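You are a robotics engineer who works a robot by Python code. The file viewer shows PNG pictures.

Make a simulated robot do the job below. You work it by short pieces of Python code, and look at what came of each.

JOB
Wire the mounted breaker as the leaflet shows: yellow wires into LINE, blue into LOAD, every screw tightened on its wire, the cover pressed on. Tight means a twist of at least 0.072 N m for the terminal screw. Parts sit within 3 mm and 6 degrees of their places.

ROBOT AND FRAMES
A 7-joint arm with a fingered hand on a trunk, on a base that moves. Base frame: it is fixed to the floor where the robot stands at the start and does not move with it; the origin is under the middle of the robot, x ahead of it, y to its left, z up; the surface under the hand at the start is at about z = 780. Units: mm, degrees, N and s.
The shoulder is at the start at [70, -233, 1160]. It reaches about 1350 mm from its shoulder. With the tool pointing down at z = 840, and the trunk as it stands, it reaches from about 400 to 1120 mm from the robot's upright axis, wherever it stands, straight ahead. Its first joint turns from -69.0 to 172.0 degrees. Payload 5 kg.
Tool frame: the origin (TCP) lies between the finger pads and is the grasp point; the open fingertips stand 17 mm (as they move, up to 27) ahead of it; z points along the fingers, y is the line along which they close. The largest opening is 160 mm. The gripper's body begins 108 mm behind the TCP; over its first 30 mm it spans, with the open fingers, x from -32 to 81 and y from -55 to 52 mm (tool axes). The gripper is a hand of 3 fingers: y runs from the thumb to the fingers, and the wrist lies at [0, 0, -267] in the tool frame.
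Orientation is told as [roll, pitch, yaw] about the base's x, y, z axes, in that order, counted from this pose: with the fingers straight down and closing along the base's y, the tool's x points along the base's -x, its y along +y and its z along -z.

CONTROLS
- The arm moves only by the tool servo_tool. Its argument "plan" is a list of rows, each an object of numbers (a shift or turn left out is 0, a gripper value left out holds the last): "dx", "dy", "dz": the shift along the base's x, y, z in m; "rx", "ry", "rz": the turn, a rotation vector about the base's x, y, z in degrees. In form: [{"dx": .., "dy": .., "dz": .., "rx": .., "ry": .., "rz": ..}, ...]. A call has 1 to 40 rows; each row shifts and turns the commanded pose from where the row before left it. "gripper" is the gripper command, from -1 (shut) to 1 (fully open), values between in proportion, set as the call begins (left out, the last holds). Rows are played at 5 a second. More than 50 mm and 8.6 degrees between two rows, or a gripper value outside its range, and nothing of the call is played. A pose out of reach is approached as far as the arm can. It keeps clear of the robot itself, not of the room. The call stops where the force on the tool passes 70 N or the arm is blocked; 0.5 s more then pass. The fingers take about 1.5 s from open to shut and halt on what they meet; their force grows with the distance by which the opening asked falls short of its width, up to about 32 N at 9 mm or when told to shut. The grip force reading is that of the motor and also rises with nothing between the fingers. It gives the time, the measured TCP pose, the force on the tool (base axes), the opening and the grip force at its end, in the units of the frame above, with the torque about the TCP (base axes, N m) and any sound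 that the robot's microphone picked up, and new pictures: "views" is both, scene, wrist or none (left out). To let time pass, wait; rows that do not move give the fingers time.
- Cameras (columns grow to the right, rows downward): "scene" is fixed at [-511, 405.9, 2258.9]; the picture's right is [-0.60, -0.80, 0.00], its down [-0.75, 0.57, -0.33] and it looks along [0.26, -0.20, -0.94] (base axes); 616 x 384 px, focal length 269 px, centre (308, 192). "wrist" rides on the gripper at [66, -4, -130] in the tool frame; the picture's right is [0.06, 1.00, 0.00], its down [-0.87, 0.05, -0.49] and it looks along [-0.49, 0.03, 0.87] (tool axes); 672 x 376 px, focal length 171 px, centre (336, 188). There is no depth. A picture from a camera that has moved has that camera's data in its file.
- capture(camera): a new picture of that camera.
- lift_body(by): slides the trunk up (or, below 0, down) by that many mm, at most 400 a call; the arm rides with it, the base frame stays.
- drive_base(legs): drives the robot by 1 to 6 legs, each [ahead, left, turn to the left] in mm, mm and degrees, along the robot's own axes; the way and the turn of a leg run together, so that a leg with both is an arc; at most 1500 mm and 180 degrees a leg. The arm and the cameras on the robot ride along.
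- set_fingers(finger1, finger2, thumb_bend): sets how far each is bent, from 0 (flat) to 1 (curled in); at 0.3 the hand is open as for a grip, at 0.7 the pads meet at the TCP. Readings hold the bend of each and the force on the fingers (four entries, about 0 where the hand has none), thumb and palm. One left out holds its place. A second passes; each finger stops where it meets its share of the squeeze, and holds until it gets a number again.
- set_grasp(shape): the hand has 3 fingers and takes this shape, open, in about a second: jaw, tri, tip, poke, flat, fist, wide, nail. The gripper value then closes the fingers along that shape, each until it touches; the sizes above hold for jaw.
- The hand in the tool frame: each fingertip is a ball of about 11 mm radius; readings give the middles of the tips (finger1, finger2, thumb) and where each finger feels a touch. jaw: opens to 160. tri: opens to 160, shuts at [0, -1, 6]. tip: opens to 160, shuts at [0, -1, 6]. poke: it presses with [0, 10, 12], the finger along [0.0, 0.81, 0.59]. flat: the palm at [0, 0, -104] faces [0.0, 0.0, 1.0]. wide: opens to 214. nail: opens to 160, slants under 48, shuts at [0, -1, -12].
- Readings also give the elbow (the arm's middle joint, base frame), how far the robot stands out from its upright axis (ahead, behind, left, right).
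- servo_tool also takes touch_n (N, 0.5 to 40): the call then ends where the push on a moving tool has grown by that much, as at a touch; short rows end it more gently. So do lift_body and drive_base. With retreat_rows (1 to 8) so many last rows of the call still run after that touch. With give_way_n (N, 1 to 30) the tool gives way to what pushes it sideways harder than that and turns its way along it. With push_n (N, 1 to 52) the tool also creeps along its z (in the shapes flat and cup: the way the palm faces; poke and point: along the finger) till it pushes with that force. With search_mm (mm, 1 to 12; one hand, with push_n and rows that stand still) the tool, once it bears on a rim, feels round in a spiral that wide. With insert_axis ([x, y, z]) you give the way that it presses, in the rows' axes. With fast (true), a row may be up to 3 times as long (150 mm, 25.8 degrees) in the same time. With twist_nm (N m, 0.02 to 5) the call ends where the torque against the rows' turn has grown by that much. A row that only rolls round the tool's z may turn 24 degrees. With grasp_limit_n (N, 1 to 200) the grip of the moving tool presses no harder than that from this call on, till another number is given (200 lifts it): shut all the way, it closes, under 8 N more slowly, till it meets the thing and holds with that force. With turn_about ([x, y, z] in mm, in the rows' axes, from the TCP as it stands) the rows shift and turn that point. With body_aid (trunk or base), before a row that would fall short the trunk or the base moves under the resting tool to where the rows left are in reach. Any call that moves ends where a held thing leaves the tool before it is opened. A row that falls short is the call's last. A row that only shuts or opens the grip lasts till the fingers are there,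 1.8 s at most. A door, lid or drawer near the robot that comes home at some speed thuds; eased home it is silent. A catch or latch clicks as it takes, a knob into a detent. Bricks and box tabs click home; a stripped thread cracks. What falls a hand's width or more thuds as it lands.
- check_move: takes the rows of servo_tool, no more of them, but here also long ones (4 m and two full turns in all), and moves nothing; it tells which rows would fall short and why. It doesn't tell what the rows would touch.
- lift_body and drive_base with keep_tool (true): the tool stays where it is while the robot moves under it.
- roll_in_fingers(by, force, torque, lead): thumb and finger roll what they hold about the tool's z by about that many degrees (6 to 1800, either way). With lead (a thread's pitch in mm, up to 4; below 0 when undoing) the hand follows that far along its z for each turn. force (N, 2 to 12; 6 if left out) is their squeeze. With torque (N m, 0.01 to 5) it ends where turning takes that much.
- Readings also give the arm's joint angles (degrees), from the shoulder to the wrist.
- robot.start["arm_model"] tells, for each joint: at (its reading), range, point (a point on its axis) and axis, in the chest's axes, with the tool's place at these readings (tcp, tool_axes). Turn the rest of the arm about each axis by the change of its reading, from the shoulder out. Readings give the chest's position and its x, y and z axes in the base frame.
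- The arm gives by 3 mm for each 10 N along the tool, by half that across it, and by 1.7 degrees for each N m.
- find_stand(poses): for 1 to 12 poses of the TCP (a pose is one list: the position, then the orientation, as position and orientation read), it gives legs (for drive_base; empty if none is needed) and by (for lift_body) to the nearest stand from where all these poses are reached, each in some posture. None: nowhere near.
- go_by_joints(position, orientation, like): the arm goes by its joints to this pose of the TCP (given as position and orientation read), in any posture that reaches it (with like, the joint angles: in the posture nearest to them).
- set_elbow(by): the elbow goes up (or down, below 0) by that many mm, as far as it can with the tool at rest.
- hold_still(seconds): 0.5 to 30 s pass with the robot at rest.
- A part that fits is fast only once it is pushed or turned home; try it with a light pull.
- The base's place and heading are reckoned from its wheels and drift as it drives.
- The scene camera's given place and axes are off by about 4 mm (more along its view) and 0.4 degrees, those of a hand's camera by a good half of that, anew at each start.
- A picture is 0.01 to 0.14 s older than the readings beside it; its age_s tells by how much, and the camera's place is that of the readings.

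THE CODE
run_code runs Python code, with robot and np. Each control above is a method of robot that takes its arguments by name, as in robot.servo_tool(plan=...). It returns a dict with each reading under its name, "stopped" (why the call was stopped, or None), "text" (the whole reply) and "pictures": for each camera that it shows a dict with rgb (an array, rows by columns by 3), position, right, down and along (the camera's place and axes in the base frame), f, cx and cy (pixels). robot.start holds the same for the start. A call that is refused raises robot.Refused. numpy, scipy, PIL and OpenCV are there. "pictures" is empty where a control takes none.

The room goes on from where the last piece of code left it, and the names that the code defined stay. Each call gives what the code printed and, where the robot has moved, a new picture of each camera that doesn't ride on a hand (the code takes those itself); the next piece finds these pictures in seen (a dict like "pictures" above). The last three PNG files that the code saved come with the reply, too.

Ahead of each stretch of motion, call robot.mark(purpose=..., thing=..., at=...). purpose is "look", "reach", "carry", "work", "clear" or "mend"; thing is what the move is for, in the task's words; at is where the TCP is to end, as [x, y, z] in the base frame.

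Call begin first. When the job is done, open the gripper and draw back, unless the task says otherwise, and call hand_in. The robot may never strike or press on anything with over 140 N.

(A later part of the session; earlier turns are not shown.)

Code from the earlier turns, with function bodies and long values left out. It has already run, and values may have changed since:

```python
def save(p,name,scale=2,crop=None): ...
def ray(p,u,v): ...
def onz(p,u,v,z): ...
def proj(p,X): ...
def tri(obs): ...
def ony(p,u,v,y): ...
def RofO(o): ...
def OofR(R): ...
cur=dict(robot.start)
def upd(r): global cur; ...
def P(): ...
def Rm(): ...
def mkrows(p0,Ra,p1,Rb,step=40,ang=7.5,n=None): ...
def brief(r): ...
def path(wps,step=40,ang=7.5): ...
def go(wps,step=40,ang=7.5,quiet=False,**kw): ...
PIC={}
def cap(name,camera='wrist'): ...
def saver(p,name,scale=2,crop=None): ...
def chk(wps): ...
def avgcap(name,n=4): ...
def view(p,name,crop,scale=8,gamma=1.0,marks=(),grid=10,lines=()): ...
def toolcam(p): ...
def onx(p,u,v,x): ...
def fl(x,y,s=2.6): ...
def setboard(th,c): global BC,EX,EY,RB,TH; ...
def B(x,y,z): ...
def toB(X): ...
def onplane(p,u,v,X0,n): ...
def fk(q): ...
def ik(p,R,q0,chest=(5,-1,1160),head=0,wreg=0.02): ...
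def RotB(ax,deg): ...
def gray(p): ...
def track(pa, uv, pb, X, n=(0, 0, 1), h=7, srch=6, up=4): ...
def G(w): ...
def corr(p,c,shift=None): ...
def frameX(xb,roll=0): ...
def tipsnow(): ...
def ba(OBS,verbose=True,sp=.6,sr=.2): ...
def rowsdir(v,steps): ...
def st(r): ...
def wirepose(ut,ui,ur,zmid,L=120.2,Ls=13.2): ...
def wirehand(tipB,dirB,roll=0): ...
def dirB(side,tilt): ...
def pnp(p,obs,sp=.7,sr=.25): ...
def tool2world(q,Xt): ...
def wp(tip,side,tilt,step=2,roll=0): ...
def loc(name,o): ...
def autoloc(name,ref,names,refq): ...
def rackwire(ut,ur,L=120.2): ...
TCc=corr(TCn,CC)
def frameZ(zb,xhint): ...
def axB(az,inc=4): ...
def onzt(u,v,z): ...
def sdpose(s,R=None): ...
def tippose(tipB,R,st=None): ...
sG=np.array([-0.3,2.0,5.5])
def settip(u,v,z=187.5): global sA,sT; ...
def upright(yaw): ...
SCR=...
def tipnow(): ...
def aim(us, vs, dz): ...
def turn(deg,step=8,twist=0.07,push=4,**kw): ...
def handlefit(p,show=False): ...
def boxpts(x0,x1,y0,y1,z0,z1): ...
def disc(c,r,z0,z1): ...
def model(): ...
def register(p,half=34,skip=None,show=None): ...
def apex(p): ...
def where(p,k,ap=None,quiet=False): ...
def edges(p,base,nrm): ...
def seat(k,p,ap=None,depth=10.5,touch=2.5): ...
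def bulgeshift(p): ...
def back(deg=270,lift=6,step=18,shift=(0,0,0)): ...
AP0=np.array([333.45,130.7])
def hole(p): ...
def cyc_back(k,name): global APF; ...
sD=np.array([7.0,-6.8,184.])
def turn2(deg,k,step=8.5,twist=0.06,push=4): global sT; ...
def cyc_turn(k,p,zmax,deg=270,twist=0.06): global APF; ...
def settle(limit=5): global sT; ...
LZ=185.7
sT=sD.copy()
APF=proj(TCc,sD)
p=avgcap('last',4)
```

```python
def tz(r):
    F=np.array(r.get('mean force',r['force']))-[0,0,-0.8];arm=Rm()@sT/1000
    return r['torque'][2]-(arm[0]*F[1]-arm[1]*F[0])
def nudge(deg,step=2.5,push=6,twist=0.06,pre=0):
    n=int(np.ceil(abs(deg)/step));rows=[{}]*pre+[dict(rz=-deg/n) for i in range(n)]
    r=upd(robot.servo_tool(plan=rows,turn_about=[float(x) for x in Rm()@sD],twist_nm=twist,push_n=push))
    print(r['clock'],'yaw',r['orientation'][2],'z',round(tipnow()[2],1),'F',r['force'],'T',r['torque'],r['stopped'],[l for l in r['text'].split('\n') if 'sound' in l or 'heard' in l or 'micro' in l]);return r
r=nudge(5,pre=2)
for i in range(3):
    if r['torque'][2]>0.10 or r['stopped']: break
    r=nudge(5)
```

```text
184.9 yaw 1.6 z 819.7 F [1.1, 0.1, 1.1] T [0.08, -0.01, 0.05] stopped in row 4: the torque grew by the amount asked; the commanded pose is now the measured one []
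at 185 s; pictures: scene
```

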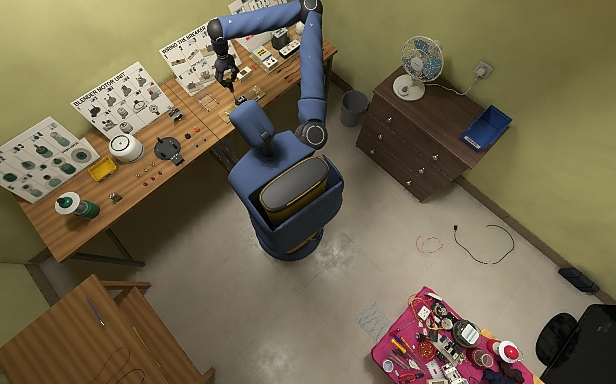

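```python
import inspect
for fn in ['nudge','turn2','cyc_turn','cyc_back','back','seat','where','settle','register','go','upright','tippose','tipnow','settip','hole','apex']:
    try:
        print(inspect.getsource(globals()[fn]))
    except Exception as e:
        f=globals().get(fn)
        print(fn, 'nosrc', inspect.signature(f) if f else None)
print(cur.keys() if hasattr(cur,'keys') else cur)
st()
p=avgcap('wrist',3)
view(p,'w.png',None,2) if False else None
```

```text
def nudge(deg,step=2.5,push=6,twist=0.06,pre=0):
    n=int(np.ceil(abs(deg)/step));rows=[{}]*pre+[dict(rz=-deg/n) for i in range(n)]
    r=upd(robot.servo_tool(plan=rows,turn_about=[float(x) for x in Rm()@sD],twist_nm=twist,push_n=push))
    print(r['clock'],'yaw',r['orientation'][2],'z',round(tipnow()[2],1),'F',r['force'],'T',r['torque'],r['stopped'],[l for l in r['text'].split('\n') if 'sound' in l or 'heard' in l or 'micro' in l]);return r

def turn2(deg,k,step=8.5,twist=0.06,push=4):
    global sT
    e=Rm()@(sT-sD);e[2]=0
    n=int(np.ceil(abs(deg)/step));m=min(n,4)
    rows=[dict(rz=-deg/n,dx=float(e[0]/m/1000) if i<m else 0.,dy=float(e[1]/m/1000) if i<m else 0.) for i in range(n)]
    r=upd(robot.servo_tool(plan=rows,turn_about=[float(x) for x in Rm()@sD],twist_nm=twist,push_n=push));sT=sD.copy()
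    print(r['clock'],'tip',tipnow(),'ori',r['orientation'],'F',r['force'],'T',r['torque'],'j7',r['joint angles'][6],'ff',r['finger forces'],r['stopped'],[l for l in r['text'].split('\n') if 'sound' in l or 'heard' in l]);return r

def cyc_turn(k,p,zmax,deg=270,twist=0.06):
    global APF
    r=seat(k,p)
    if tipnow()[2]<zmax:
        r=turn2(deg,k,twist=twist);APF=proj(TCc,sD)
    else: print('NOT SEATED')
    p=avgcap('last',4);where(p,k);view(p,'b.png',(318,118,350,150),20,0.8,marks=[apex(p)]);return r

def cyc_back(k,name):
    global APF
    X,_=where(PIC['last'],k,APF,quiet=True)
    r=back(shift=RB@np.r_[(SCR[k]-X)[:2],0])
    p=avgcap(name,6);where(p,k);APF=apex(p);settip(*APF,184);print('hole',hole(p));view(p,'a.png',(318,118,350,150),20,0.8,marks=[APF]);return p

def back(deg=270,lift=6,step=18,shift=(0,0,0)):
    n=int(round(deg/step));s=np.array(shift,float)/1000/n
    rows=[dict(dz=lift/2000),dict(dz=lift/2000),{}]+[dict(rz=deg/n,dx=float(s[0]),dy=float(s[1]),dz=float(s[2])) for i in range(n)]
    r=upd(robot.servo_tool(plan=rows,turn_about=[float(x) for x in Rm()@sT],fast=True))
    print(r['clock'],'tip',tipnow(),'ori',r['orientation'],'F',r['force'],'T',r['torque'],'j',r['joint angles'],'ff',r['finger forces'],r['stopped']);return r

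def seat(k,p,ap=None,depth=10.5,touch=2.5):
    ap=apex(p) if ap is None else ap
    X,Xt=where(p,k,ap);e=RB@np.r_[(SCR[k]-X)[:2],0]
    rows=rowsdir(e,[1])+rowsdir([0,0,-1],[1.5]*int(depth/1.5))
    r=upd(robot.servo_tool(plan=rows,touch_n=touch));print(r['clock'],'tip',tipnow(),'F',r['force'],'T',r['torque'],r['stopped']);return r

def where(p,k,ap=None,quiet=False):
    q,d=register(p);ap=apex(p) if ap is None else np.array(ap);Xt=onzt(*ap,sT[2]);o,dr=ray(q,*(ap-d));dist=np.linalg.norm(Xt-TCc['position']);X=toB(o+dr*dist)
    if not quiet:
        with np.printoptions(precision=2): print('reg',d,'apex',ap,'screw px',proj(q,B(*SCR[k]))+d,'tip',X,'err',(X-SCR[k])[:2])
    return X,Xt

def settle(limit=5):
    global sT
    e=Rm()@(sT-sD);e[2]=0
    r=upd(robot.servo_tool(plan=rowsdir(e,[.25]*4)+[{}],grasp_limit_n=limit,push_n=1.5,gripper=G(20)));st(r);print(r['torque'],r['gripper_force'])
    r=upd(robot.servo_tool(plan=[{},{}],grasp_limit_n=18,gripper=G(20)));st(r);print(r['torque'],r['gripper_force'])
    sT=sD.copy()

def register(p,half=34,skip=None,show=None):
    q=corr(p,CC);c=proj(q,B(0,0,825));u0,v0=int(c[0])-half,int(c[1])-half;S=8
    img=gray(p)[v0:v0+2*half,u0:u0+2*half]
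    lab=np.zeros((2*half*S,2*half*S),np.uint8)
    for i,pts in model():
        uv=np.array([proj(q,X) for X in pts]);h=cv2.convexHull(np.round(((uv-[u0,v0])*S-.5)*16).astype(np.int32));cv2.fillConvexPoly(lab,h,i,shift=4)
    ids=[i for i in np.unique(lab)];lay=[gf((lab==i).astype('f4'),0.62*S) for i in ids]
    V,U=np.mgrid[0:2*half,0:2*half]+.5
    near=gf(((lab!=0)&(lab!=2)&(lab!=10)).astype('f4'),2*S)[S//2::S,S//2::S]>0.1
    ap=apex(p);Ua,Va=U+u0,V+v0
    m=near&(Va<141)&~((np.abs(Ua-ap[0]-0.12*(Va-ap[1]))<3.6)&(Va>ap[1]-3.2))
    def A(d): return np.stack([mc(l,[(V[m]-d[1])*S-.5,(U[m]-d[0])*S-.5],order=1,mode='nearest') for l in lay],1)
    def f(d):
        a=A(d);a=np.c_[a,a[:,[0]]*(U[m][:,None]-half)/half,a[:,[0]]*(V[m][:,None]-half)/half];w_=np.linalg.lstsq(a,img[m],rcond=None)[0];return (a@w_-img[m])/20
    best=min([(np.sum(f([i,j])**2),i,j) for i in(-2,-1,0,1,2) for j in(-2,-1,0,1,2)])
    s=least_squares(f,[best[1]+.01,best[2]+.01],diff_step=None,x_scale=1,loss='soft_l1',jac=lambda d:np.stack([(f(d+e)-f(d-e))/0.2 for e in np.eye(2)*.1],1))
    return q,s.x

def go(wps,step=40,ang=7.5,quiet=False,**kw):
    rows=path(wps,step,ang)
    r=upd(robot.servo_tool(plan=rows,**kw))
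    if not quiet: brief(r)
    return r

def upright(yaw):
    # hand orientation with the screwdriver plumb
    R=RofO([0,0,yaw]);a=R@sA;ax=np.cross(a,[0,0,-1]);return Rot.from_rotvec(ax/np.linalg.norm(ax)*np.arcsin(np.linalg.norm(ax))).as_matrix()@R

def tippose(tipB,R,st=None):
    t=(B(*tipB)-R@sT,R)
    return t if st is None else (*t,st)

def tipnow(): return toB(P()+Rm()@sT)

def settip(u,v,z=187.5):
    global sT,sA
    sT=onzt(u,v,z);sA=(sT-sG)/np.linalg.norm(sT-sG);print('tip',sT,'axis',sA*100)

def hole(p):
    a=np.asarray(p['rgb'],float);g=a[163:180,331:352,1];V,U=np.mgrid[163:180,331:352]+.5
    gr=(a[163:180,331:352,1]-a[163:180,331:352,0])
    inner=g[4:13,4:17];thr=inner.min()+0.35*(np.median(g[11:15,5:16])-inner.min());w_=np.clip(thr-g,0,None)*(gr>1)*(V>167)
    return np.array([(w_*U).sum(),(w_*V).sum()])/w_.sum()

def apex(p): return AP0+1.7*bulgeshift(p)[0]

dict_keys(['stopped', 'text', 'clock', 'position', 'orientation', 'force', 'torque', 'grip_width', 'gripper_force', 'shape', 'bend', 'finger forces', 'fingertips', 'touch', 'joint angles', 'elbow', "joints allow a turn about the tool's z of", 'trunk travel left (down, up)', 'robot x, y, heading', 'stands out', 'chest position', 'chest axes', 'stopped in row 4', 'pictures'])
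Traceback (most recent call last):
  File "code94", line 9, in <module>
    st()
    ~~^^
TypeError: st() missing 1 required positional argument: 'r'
at 185 s; pictures: none, as the robot has not moved
```

```python
r=robot.capture(camera='wrist');print(r.keys());print(r['text'][:600])
print(sT,sD,sG)
p=avgcap('last',4);print(hole(p));where(p,'Lf',APF)
view(p,'a.png',(290,95,385,190),10,0.8)
```

```text
dict_keys(['stopped', 'text', 'taken', 'pictures'])
taken
[  7.   -6.8 185.7] [  7.   -6.8 185.7] [-0.3  2.   5.5]
[342. 170.]
reg [ 0.5  -0.14] apex [333.39 131.05] screw px [332.38 131.3 ] tip [  9.55  31.22 821.34] err [0.55 1.92]
at 185 s; pictures: a.png
```

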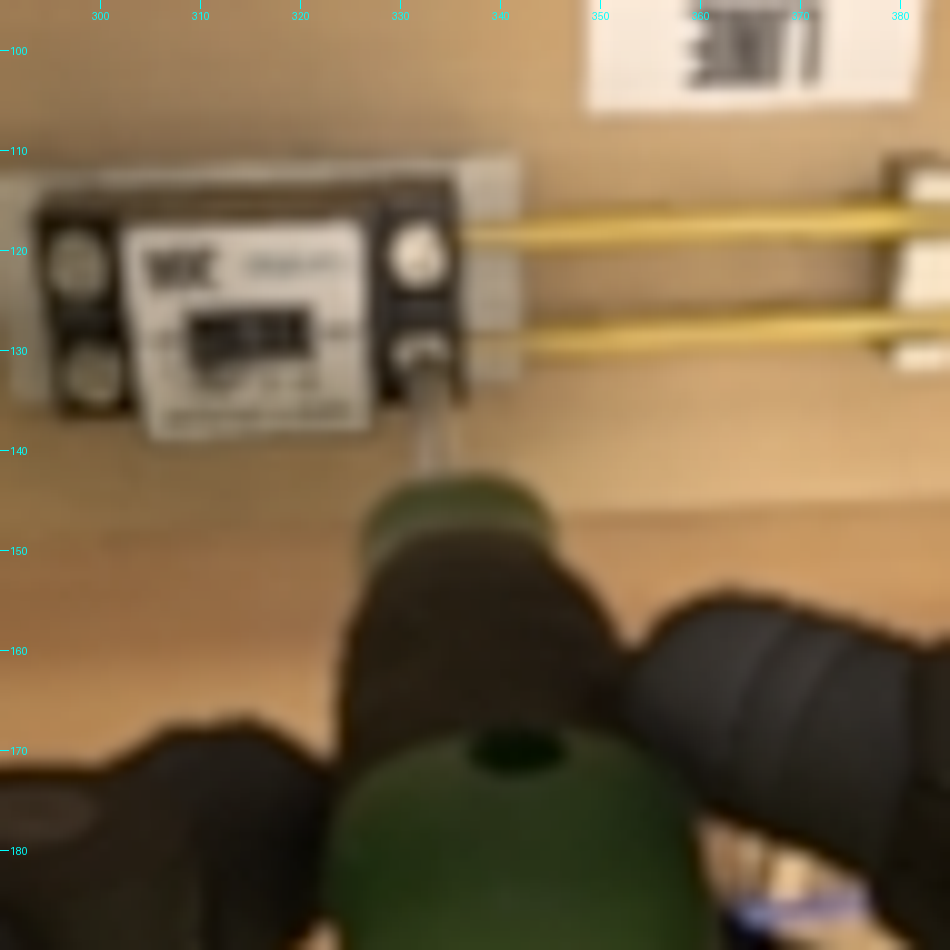

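```python
robot.mark(purpose='work',thing='far LINE screw',at=[float(x) for x in P()])
r=nudge(3.5,step=1.2,push=6,twist=0.08,pre=2)
print(r['text'])
```

```text
186.2 yaw -1.2 z 819.0 F [-0.2, 0.0, 4.6] T [0.05, -0.04, 0.15] None []
clock: 186.2
position: [630.4, 76.6, 1004.9]
orientation: [3.7, -2.6, -1.2]
force: [-0.2, 0.0, 4.6]
torque: [0.05, -0.04, 0.15]
grip_width: 24.9
gripper_force: 17.4
shape: jaw
bend: [0.65, 0.65, 0.64]
finger forces: [10.2, 9.3, 0.0, 0.0, 15.5, 0.0]
fingertips: [[14.9, 21.6, 6.1], [-15.2, 21.2, 4.3], [-0.1, -22.0, 5.1]]
touch: [[10.1, 16.4, 6.8], [-11.0, 15.4, 8.0], [0.8, -12.8, 5.2]]
joint angles: [120.3, 36.3, -105.2, 111.9, -79.8, 21.7, 76.4]
elbow: [406.6, -319.9, 1388.7]
joints allow a turn about the tool's z of: [90.0, -250.0]
trunk travel left (down, up): [-546.0, 394.0]
robot x, y, heading: [-73.9, 217.2, -0.3]
stands out: [755.0, 280.0, 280.0, 629.0]
chest position: [-73.4, 211.9, 1156.5]
chest axes: [[1.0, -0.0011, -0.0042], [0.0011, 1.0, 0.0033], [0.0042, -0.0033, 1.0]]
at 186 s; pictures: scene
```

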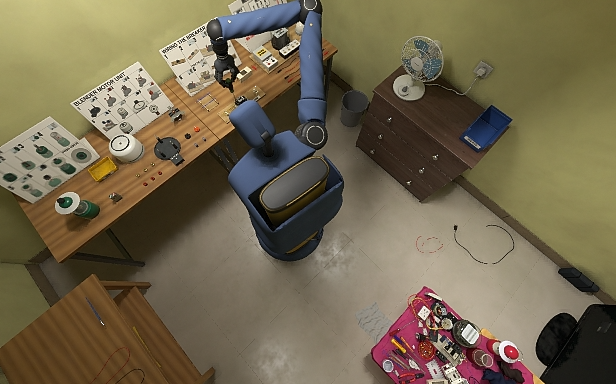

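```python
def hop(k0,k1,deg,lift=9,name='h'):
    global APF
    X=tipnow()
    sh=RB@np.r_[(np.array(SCR[k1])-SCR[k0])[:2],0]
    robot.mark(purpose='reach',thing={'Ln':'near LINE screw','Lf':'far LINE screw','Rn':'near LOAD screw','Rf':'far LOAD screw'}[k1],at=[float(x) for x in P()+sh+[0,0,lift]])
    n=max(3,int(round(deg/18)));s=sh/1000/n
    rows=[dict(dz=lift/3000,rz=1.),dict(dz=lift/3000,rz=.5),dict(dz=lift/3000),{}]+[dict(rz=(deg-1.5)/n,dx=float(s[0]),dy=float(s[1])) for i in range(n)]
    r=upd(robot.servo_tool(plan=rows,turn_about=[float(x) for x in Rm()@sT],fast=True))
    print(r['clock'],'tip',tipnow(),'ori',r['orientation'],'F',r['force'],'T',r['torque'],'j',r['joint angles'],'ff',r['finger forces'],r['stopped'])
    p=avgcap(name,6);where(p,k1);APF=apex(p);settip(*APF,185.7);print('hole',hole(p));view(p,'a.png',(313,110,355,150),20,0.8,marks=[APF]);return p
p=hop('Lf','Ln',181)
```

```text
189.5 tip [-10.8  34.4 825.6] ori [3.3, -2.7, 179.4] F [0.5, -0.2, -1.3] T [0.03, 0.02, 0.02] j [136.2, 24.2, -128.3, 111.0, -64.7, 34.9, -100.8] ff [8.1, 7.2, 0.1, 0.0, 13.1, 0.0] None
reg [-0.11 -0.61] apex [330.65 128.13] screw px [335.86 129.81] tip [ -5.05  38.39 826.23] err [3.95 9.09]
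tip [ 11.7 -11.9 185.7] axis [ 6.6 -7.7 99.5]
hole [342.2 170.4]
at 189 s; pictures: scene, a.png
```

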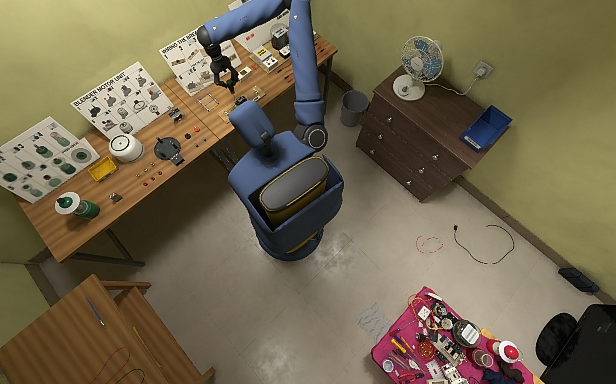

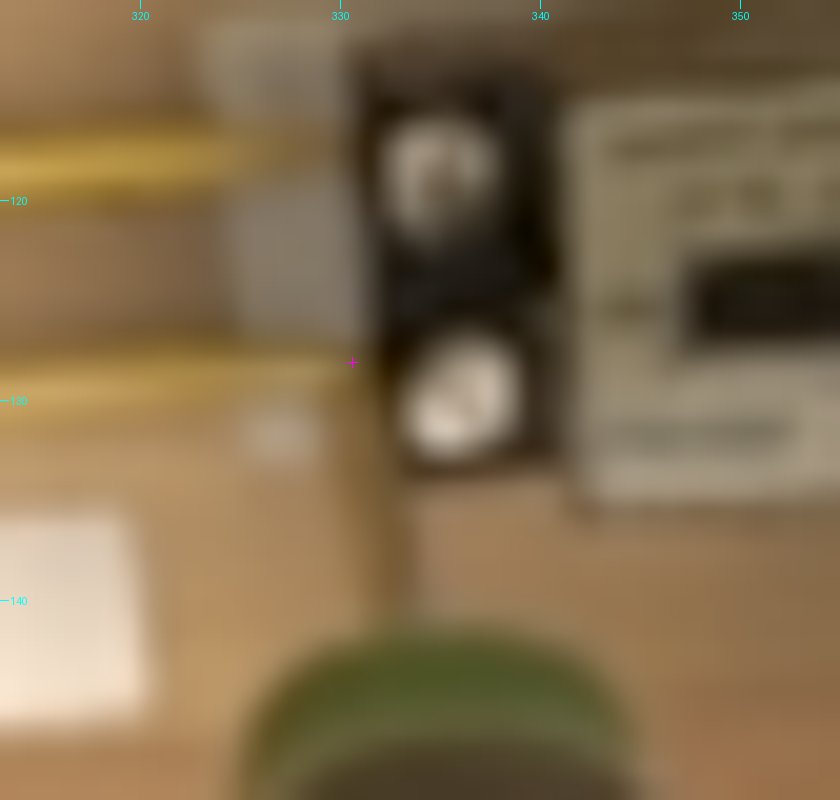

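```python
X,_=where(p,'Ln',APF,quiet=True)
e=RB@np.r_[(SCR['Ln']-X)[:2],0]
rows=rowsdir([0,0,1],[2.])+rowsdir(e,[.5,.5])+[{}]
r=upd(robot.servo_tool(plan=rows));print(tipnow(),r['force'])
p=avgcap('h2',6);where(p,'Ln');APF=apex(p);settip(*APF,185.7);print('hole',hole(p));view(p,'a.png',(313,110,355,150),20,0.8,marks=[APF])
```

```text
[ -9.4  29.6 828.1] [0.1, 0.9, -0.8]
reg [-0.24 -0.07] apex [330.62 128.14] screw px [329.97 127.93] tip [ -8.93  28.2  827.56] err [ 0.07 -1.1 ]
tip [ 11.7 -11.9 185.7] axis [ 6.6 -7.7 99.5]
hole [342.3 170.4]
at 191 s; pictures: scene, a.png
```

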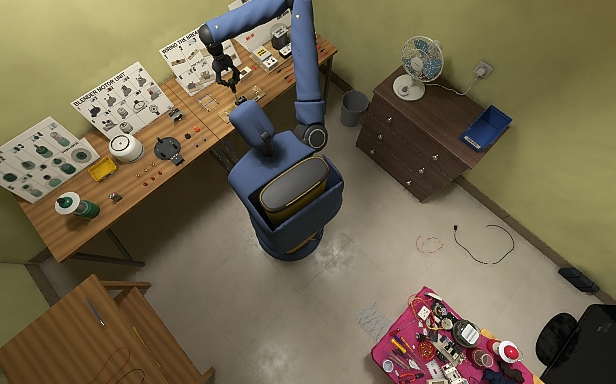

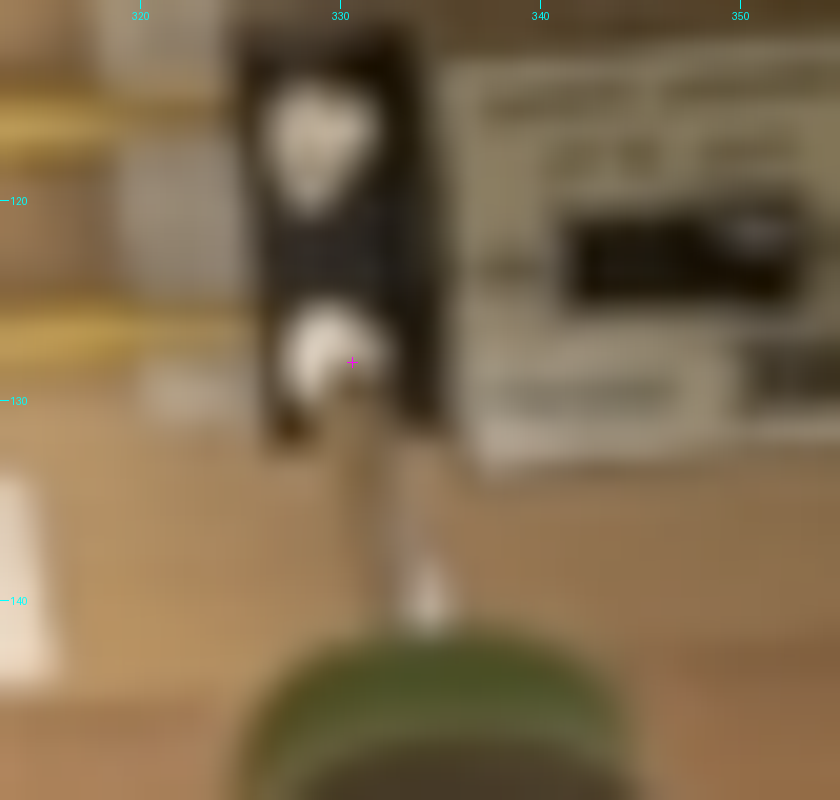

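```python
r=seat('Ln',p,APF,depth=10.5)
p=avgcap('last',4);where(p,'Ln');view(p,'a.png',(313,110,355,150),20,0.8,marks=[apex(p)])
```

```text
reg [-0.24 -0.07] apex [330.62 128.14] screw px [329.97 127.93] tip [ -8.93  28.2  827.56] err [ 0.07 -1.1 ]
192.7 tip [ -8.7  30.3 822.3] F [-0.6, 0.1, 0.4] T [-0.04, 0.02, 0.02] stopped in row 7: the force on the tool changed by as much as was asked; the commanded pose now lies on the row's line, as far along as the tool got
reg [ 0.1  -0.47] apex [331.13 127.98] screw px [330.63 128.8 ] tip [ -8.41  28.28 822.  ] err [ 0.59 -1.02]
at 193 s; pictures: scene, a.png
```

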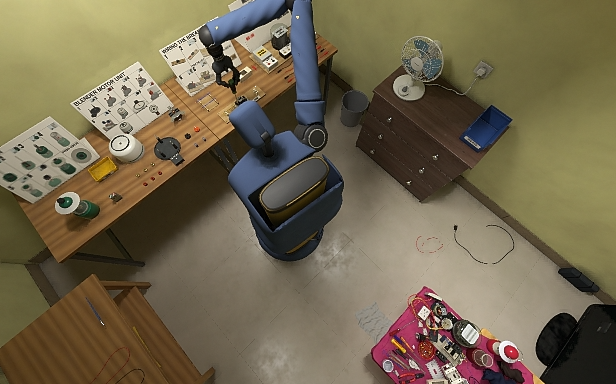

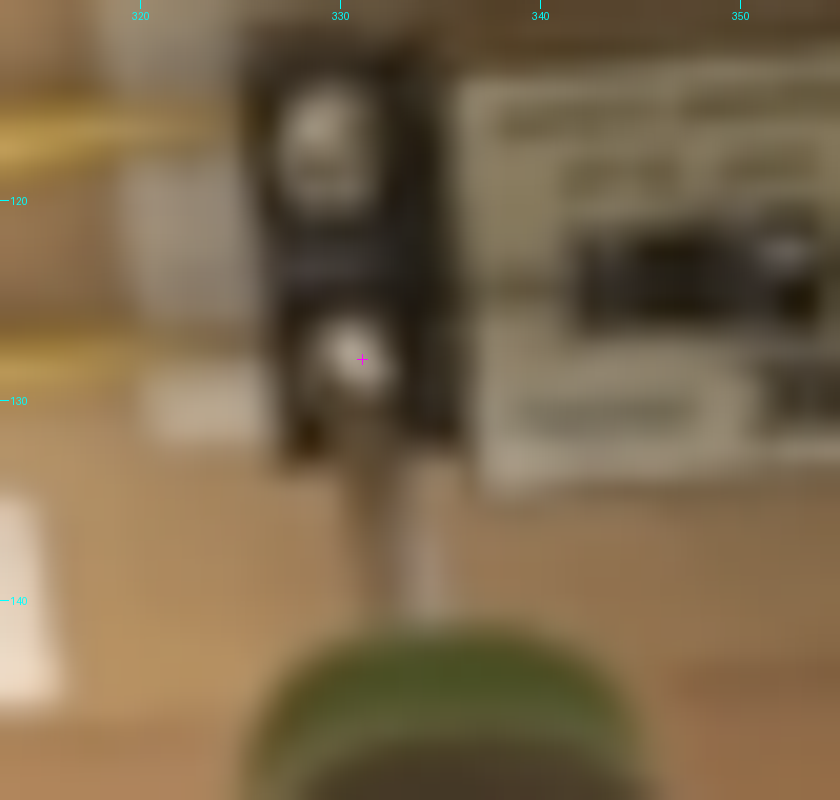

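```python
robot.mark(purpose='work',thing='near LINE screw',at=[float(x) for x in P()])
settle()
p=avgcap('last',4);where(p,'Ln');print(hole(p))
r=turn2(265,'Ln');APF=proj(TCc,sD)
p=avgcap('last',4);where(p,'Ln');view(p,'b.png',(313,110,355,150),20,0.8,marks=[apex(p)]);print(hole(p))
```

```text
193.9 [  -6.    35.  1008.7] [3.4, -2.8, 179.1] F [0.1, 0.4, 2.1] ff [3.3, 4.0, 0.0, 0.1, 3.9, 0.1] tips [[14.9, 21.6, 6.1], [-15.2, 22.0, 5.8], [-0.2, -23.2, 4.9]] touch [[9.3, 16.0, 8.0], [-11.2, 14.6, 7.9], [0.7, -14.1, 7.3]] None
[-0.01, 0.06, 0.03] 5.0
194.8 [  -6.    34.8 1008.4] [3.4, -2.8, 179.1] F [-0.51, -0.12, 0.95] ff [7.8, 7.8, 0.0, 0.0, 13.4, 0.0] tips [[15.0, 21.1, 5.3], [-15.5, 21.1, 4.4], [-0.2, -22.1, 3.4]] touch [[11.1, 15.6, 7.7], [-11.1, 15.0, 7.5], [0.4, -13.4, 6.4]] None
[-0.05, 0.0, 0.01] 16.8
reg [-0.2 -0.6] apex [333.42 130.  ] screw px [333.76 131.19] tip [ -7.75  29.65 821.73] err [1.25 0.35]
[341.  169.6]
201.7 tip [ -7.2  32.1 821.9] ori [3.2, -2.7, -85.7] F [0.1, 0.1, 2.6] T [-0.09, -0.05, 0.03] j7 163.8 ff [6.7, 7.2, 0.1, 0.0, 11.1, 0.0] None []
reg [ 0.64 -0.14] apex [332.73 130.34] screw px [332.93 132.24] tip [ -9.25  31.8  821.94] err [-0.25  2.5 ]
[341.7 169.5]
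at 202 s; pictures: scene, b.png
```

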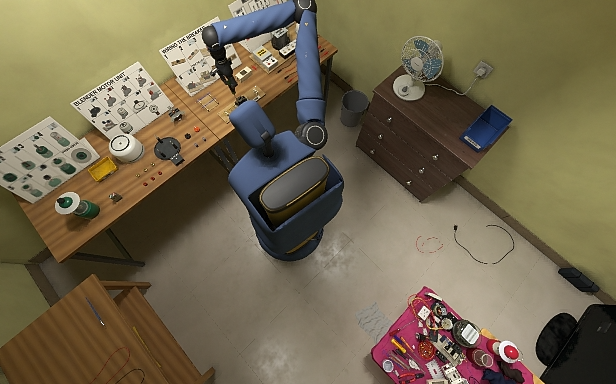

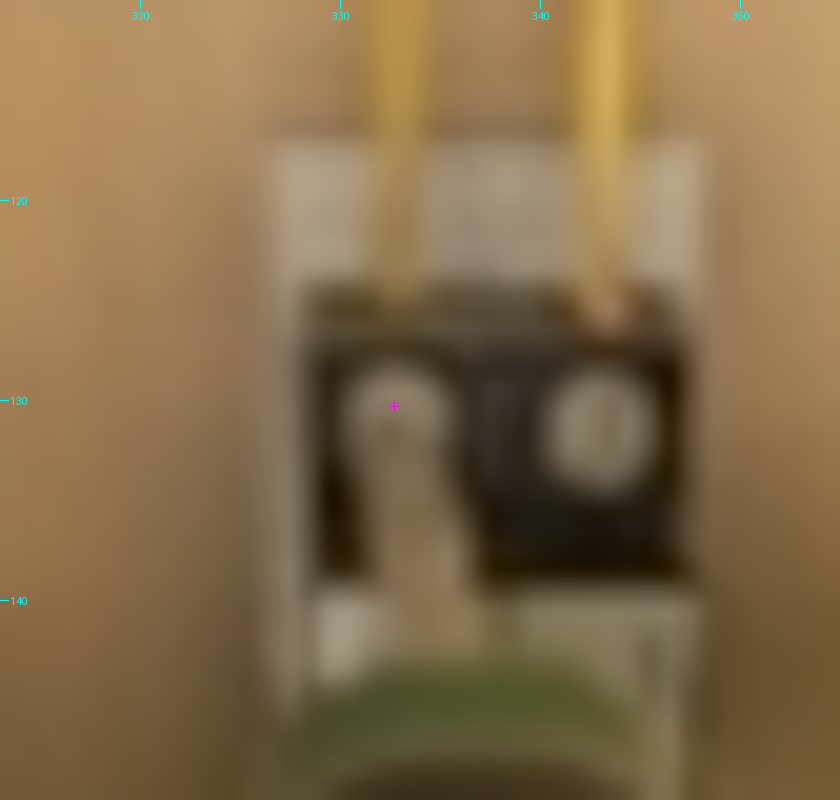

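```python
def cyc_back(k,name,deg=270):
    global APF
    X,_=where(PIC['last'],k,APF,quiet=True)
    r=back(deg=deg,shift=RB@np.r_[(SCR[k]-X)[:2],0])
    p=avgcap(name,6);where(p,k);APF=apex(p);settip(*APF,185.7);print('hole',hole(p));view(p,'a.png',(318,118,350,150),20,0.8,marks=[APF]);return p
p=cyc_back('Ln','c1')
```

```text
205.6 tip [-13.   29.3 826.3] ori [3.5, -2.7, -175.6] F [-0.4, 1.0, -0.8] T [0.0, 0.0, -0.02] j [136.4, 24.6, -128.3, 111.5, -65.1, 34.2, -105.8] ff [6.1, 5.4, 0.1, 0.0, 9.4, 0.0] None
reg [ 1.17 -1.28] apex [331.44 128.78] screw px [332.88 129.01] tip [ -8.38  31.93 826.25] err [0.62 2.63]
tip [ 10.7 -10.4 185.7] axis [ 6.1 -6.9 99.6]
hole [342.1 169.4]
at 206 s; pictures: scene, a.png
```

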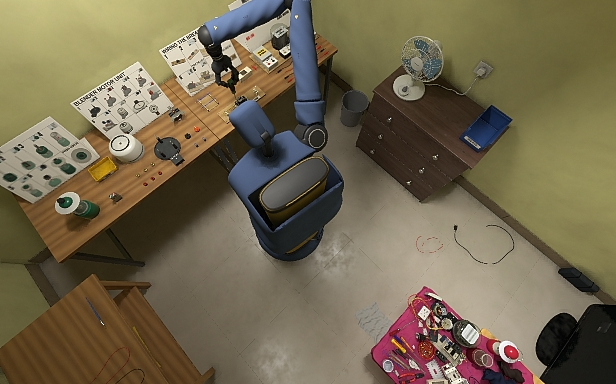

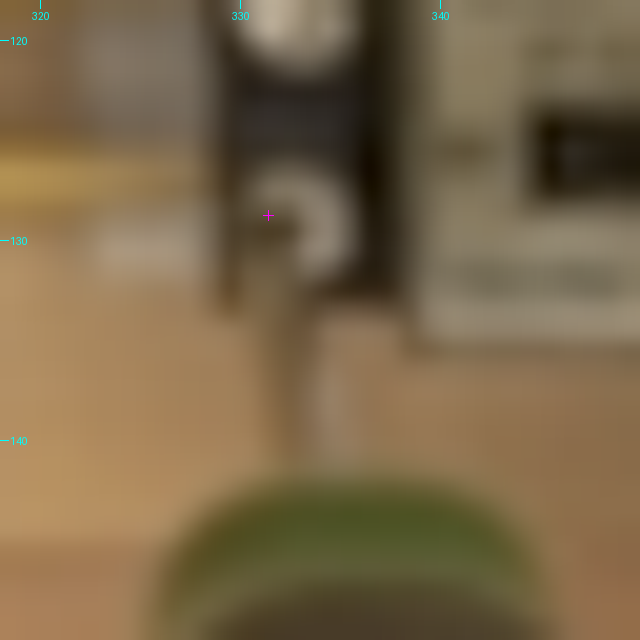

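```python
r=cyc_turn('Ln',p,823.5);print(hole(PIC['last']))
```

```text
reg [ 1.17 -1.28] apex [331.44 128.78] screw px [332.88 129.01] tip [ -8.38  31.93 826.25] err [0.62 2.63]
206.9 tip [ -8.8  29.4 825.7] F [0.0, 0.4, 1.8] T [-0.04, 0.01, 0.0] stopped in row 4: the force on the tool changed by as much as was asked; the commanded pose now lies on the row's line, as far along as the tool got
NOT SEATED
reg [0.21 0.21] apex [330.23 129.29] screw px [331.32 129.27] tip [ -9.02  31.23 825.29] err [-0.02  1.93]
[342.6 169.2]
at 207 s; pictures: scene, b.png
```

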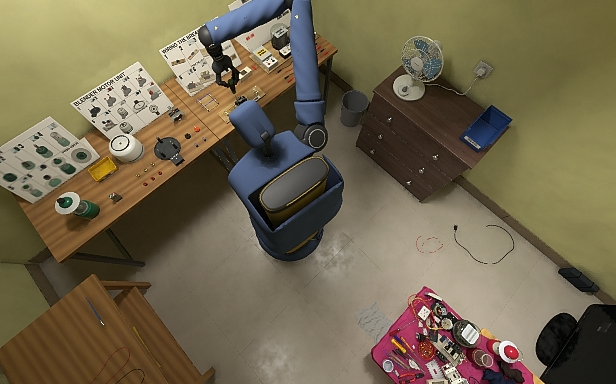

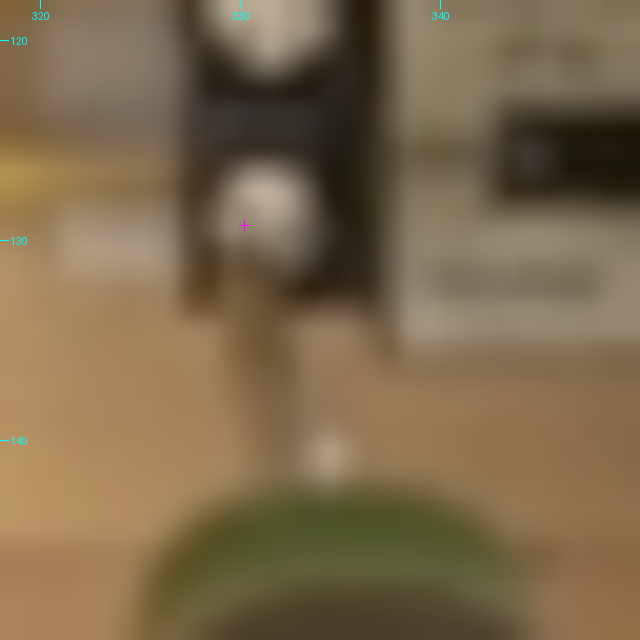

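```python
robot.mark(purpose='mend',thing='near LINE screw',at=[float(x) for x in P()])
r=upd(robot.servo_tool(plan=rowsdir([0,0,1],[3.])+[{}]));print(tipnow(),r['force'])
p=avgcap('h2',6);where(p,'Ln');APF=apex(p);settip(*APF,185.7);print('hole',hole(p));view(p,'a.png',(318,118,350,150),20,0.8,marks=[APF])
```

```text
[ -8.4  30.1 827.4] [-0.4, 0.1, -1.6]
reg [ 0.45 -0.36] apex [329.95 129.18] screw px [331.41 129.12] tip [ -8.54  31.99 827.77] err [0.46 2.69]
tip [  9.8 -13.1 185.7] axis [ 5.6 -8.3 99.5]
hole [342.6 169.1]
at 208 s; pictures: scene, a.png
```

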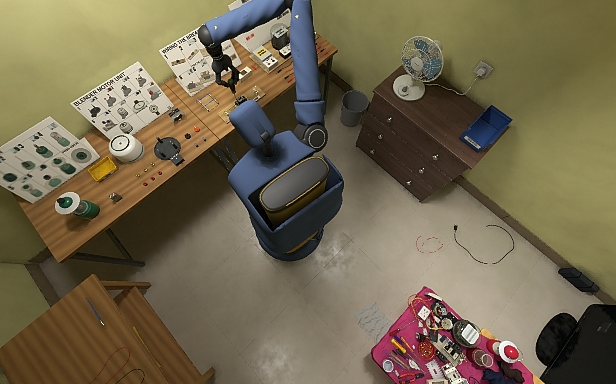

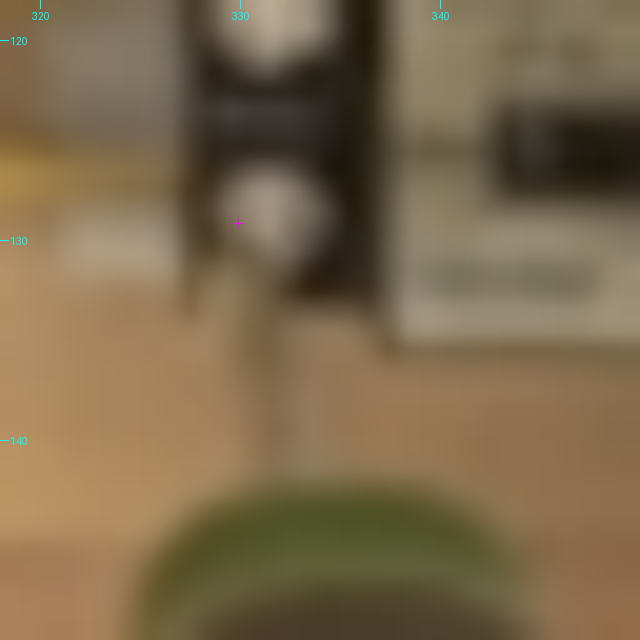

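```python
def seat(k,p,ap=None,depth=10.5,touch=2.5):
    ap=apex(p) if ap is None else ap
    X,Xt=where(p,k,ap);e=RB@np.r_[(SCR[k]-X)[:2],0]
    rows=rowsdir(e,[1])+[{}]+rowsdir([0,0,-1],[1.5]*int(depth/1.5))
    r=upd(robot.servo_tool(plan=rows,touch_n=touch));print(r['clock'],'tip',tipnow(),'F',r['force'],'T',r['torque'],r['stopped']);return r
def cyc_back(k,name,deg=270,lift=8):
    global APF
    X,_=where(PIC['last'],k,APF,quiet=True)
    r=back(deg=deg,lift=lift,shift=RB@np.r_[(SCR[k]-X)[:2],0])
    p=avgcap(name,6);where(p,k);APF=apex(p);settip(*APF,185.7);print('hole',hole(p));view(p,'a.png',(318,118,350,150),20,0.8,marks=[APF]);return p
robot.mark(purpose='work',thing='near LINE screw',at=[float(x) for x in P()])
r=cyc_turn('Ln',p,823.5);print(hole(PIC['last']))
```

```text
reg [ 0.45 -0.36] apex [329.95 129.18] screw px [331.41 129.12] tip [ -8.54  31.99 827.77] err [0.46 2.69]
210.3 tip [ -7.4  29.3 825.6] F [-0.8, 0.0, -0.8] T [-0.01, -0.01, -0.02] stopped in row 7: the force on the tool changed by as much as was asked; the commanded pose now lies on the row's line, as far along as the tool got
NOT SEATED
reg [-0.1  -1.02] apex [330.08 129.13] screw px [329.03 129.62] tip [ -8.16  27.42 825.28] err [ 0.84 -1.88]
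[342.6 169.1]
at 210 s; pictures: scene, b.png
```

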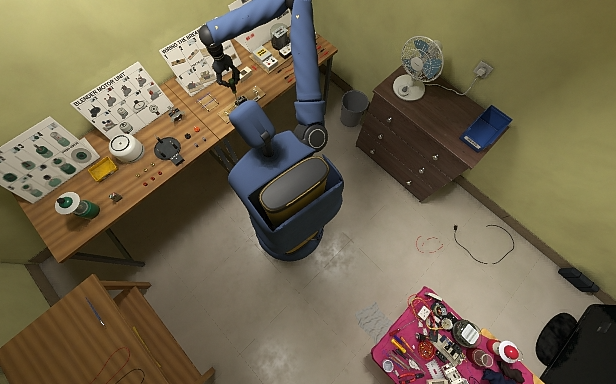

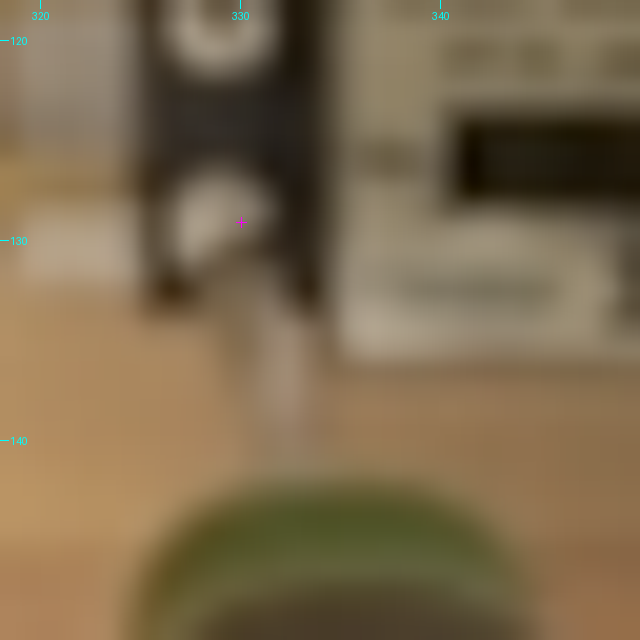

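```python
def align(k,p,ap=None,up=0.,gain=1.):
    global APF
    X,_=where(p,k,ap,quiet=True);e=RB@np.r_[gain*(SCR[k]-X)[:2],0]
    rows=(rowsdir([0,0,1],[up]) if up else [])+rowsdir(e,[1])+[{}]
    r=upd(robot.servo_tool(plan=rows));print(tipnow(),r['force'])
    p=avgcap('h2',6);X,_=where(p,k);APF=apex(p);settip(*APF,185.7);view(p,'a.png',(318,118,350,150),20,0.8,marks=[APF]);return p,X
robot.mark(purpose='mend',thing='near LINE screw',at=[float(x) for x in P()])
p,X=align('Ln',PIC['last'],up=2,gain=0.8)
```

```text
[ -8.3  31.5 827. ] [0.0, -0.9, -0.7]
reg [ 0.43 -0.97] apex [329.84 129.29] screw px [330.34 128.9 ] tip [ -9.29  30.23 826.73] err [-0.29  0.93]
tip [  9.7 -13.2 185.7] axis [ 5.5 -8.4 99.5]
at 211 s; pictures: scene, a.png
```

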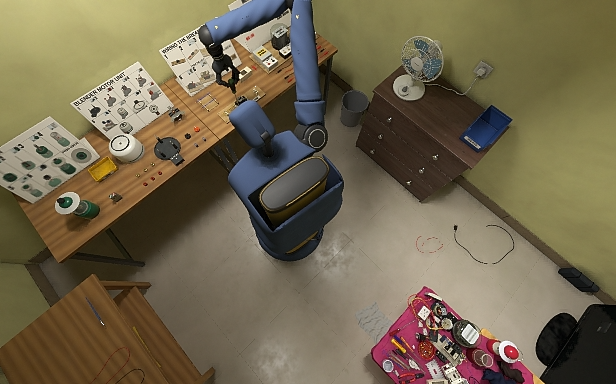

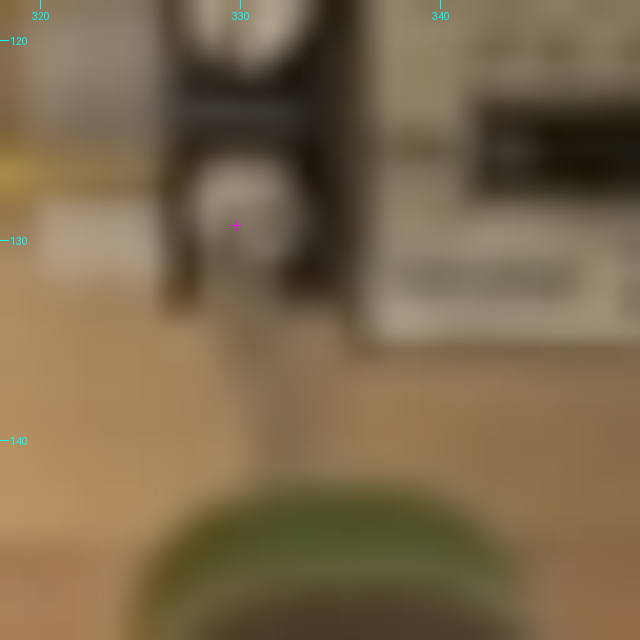

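```python
def seat(k,p,ap=None,depth=10.5,touch=2.5,gain=None):
    ap=apex(p) if ap is None else ap
    X,Xt=where(p,k,ap);d=(SCR[k]-X)[:2];n=np.linalg.norm(d)
    if gain is None: gain=max(0.4,(n-0.5)/n)
    e=RB@np.r_[gain*d,0]
    rows=rowsdir(e,[1])+([{}] if n>1.5 else [])+rowsdir([0,0,-1],[1.5]*int(depth/1.5))
    r=upd(robot.servo_tool(plan=rows,touch_n=touch));print(r['clock'],'tip',tipnow(),'F',r['force'],'T',r['torque'],r['stopped']);return r
robot.mark(purpose='work',thing='near LINE screw',at=[float(x) for x in P()])
r=cyc_turn('Ln',p,823.5);print(hole(PIC['last']))
```

```text
reg [ 0.43 -0.97] apex [329.84 129.29] screw px [330.34 128.9 ] tip [ -9.29  30.23 826.73] err [-0.29  0.93]
212.2 tip [ -8.9  30.  825.8] F [0.8, 0.0, -1.0] T [0.0, 0.01, -0.02] stopped in row 4: the force on the tool changed by as much as was asked; the commanded pose now lies on the row's line, as far along as the tool got
NOT SEATED
reg [0.54 0.26] apex [330.18 130.77] screw px [329.69 129.66] tip [-10.93  28.43 825.22] err [-1.93 -0.87]
[342.4 168.6]
at 212 s; pictures: scene, b.png
```

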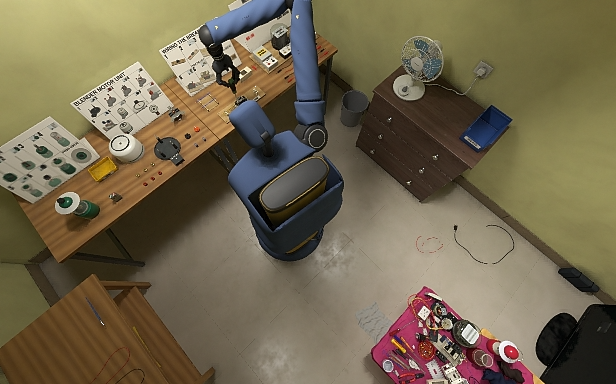

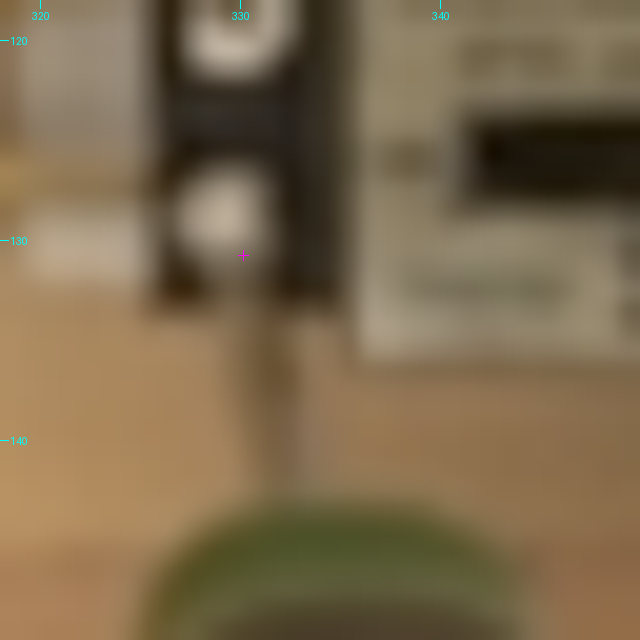

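```python
AP0=np.array(AP0)+[0,0.7]
robot.mark(purpose='mend',thing='near LINE screw',at=[float(x) for x in P()])
where(PIC['last'],'Ln')
p,X=align('Ln',PIC['last'],up=3,gain=0.65)
print(hole(p))
```

```text
reg [0.54 0.26] apex [330.18 131.47] screw px [329.69 129.66] tip [-12.14  28.44 825.28] err [-3.14 -0.86]
[ -8.2  31.2 827.4] [0.4, -0.7, -1.0]
reg [-0.23  0.23] apex [331.63 131.58] screw px [330.24 129.66] tip [-11.49  26.92 828.88] err [-2.49 -2.38]
tip [  5.9  -9.9 185.7] axis [ 3.4 -6.6 99.7]
[341.7 168.7]
at 213 s; pictures: scene, a.png
```

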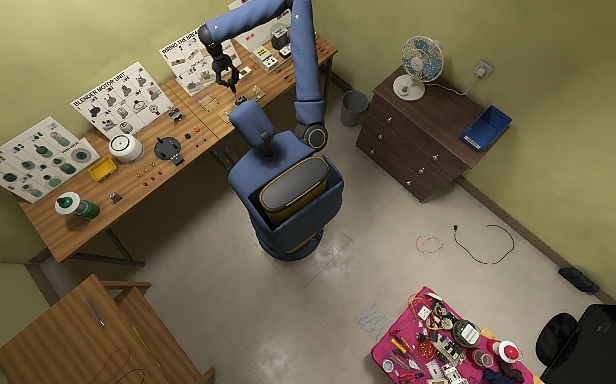

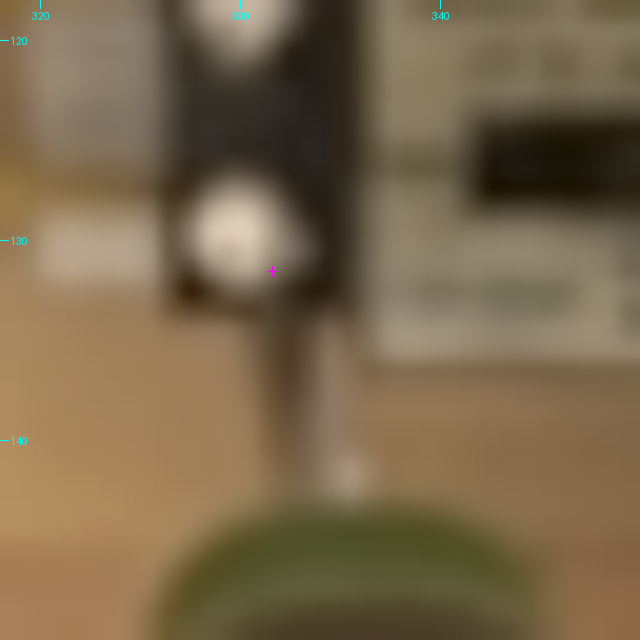

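```python
p,X=align('Ln',p,gain=0.9)
print(hole(p))
```

```text
[ -7.8  31.  828.7] [0.6, -0.3, -1.6]
reg [-0.13  0.09] apex [331.37 131.41] screw px [331.56 130.93] tip [ -9.04  29.77 828.53] err [-0.04  0.47]
tip [  6.2 -10.3 185.7] axis [ 3.6 -6.8 99.7]
[342.  168.5]
at 214 s; pictures: scene, a.png
```

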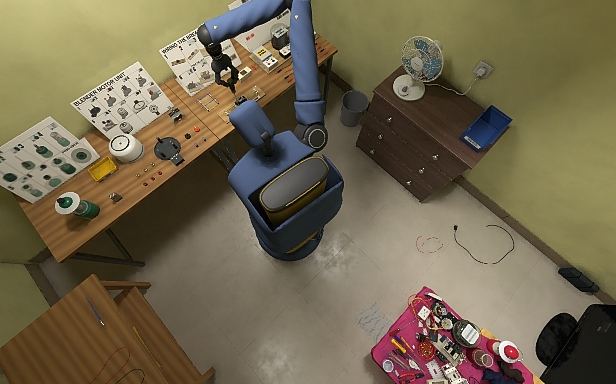

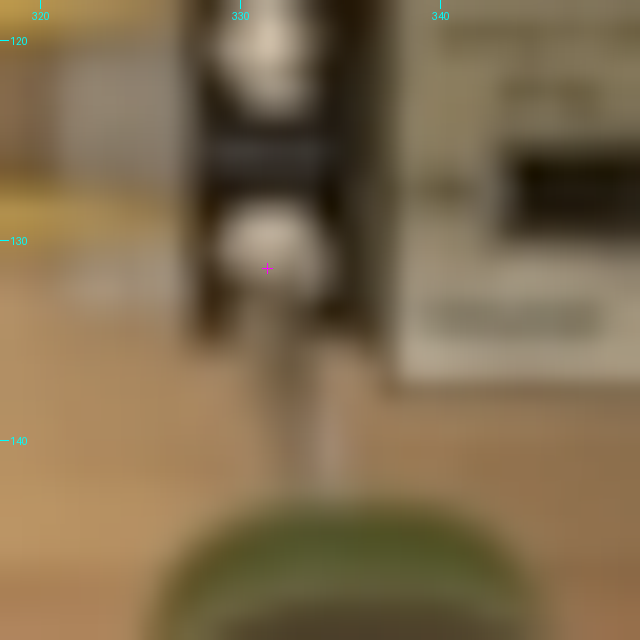

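```python
robot.mark(purpose='work',thing='near LINE screw',at=[float(x) for x in P()-[0,0,7]])
r=cyc_turn('Ln',p,823.5);print(hole(PIC['last']))
```

```text
reg [-0.13  0.09] apex [331.37 131.41] screw px [331.56 130.93] tip [ -9.04  29.77 828.53] err [-0.04  0.47]
215.7 tip [ -9.7  30.4 823.7] F [-0.4, 0.4, -0.5] T [-0.01, -0.02, 0.03] stopped in row 7: the force on the tool changed by as much as was asked; the commanded pose now lies on the row's line, as far along as the tool got
NOT SEATED
reg [ 0.14 -1.14] apex [331.45 130.74] screw px [331.37 131.37] tip [ -8.06  29.13 824.41] err [ 0.94 -0.17]
[342.  168.7]
at 216 s; pictures: scene, b.png
```

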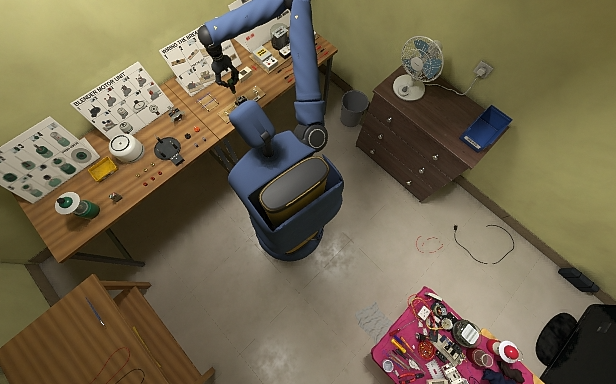

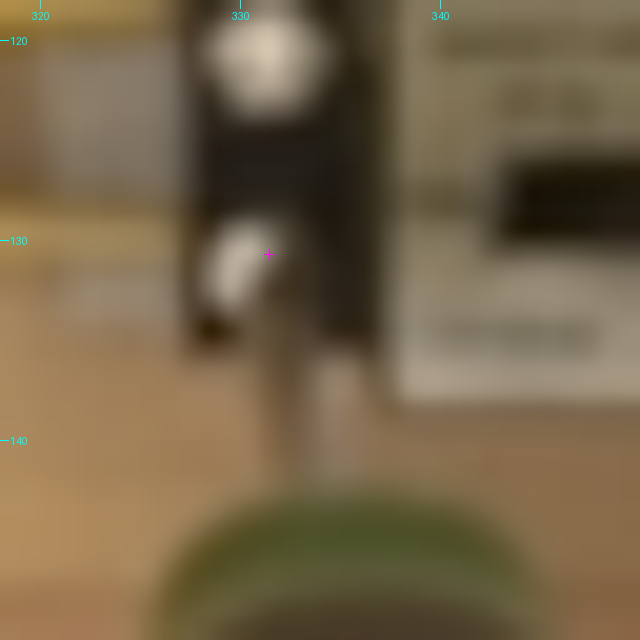

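```python
settip(*apex(PIC['last']),185.7)
r=turn2(34,'Ln');APF=proj(TCc,sD)
p=avgcap('last',4);where(p,'Ln');view(p,'b.png',(318,118,350,150),20,0.8,marks=[apex(p)]);print(hole(p))
```

```text
tip [  7.3 -10.2 185.7] axis [ 4.2 -6.8 99.7]
216.9 tip [ -7.7  29.8 824.6] ori [3.5, -2.6, 150.3] F [1.2, -0.3, 3.1] T [-0.1, 0.06, -0.01] j7 -74.6 ff [6.5, 6.1, 0.1, 0.0, 8.2, 0.1] None []
reg [ 0.45 -1.09] apex [333.7  130.59] screw px [333.9  131.49] tip [ -7.9   28.92 823.37] err [ 1.1  -0.38]
[341.4 169. ]
at 217 s; pictures: scene, b.png
```

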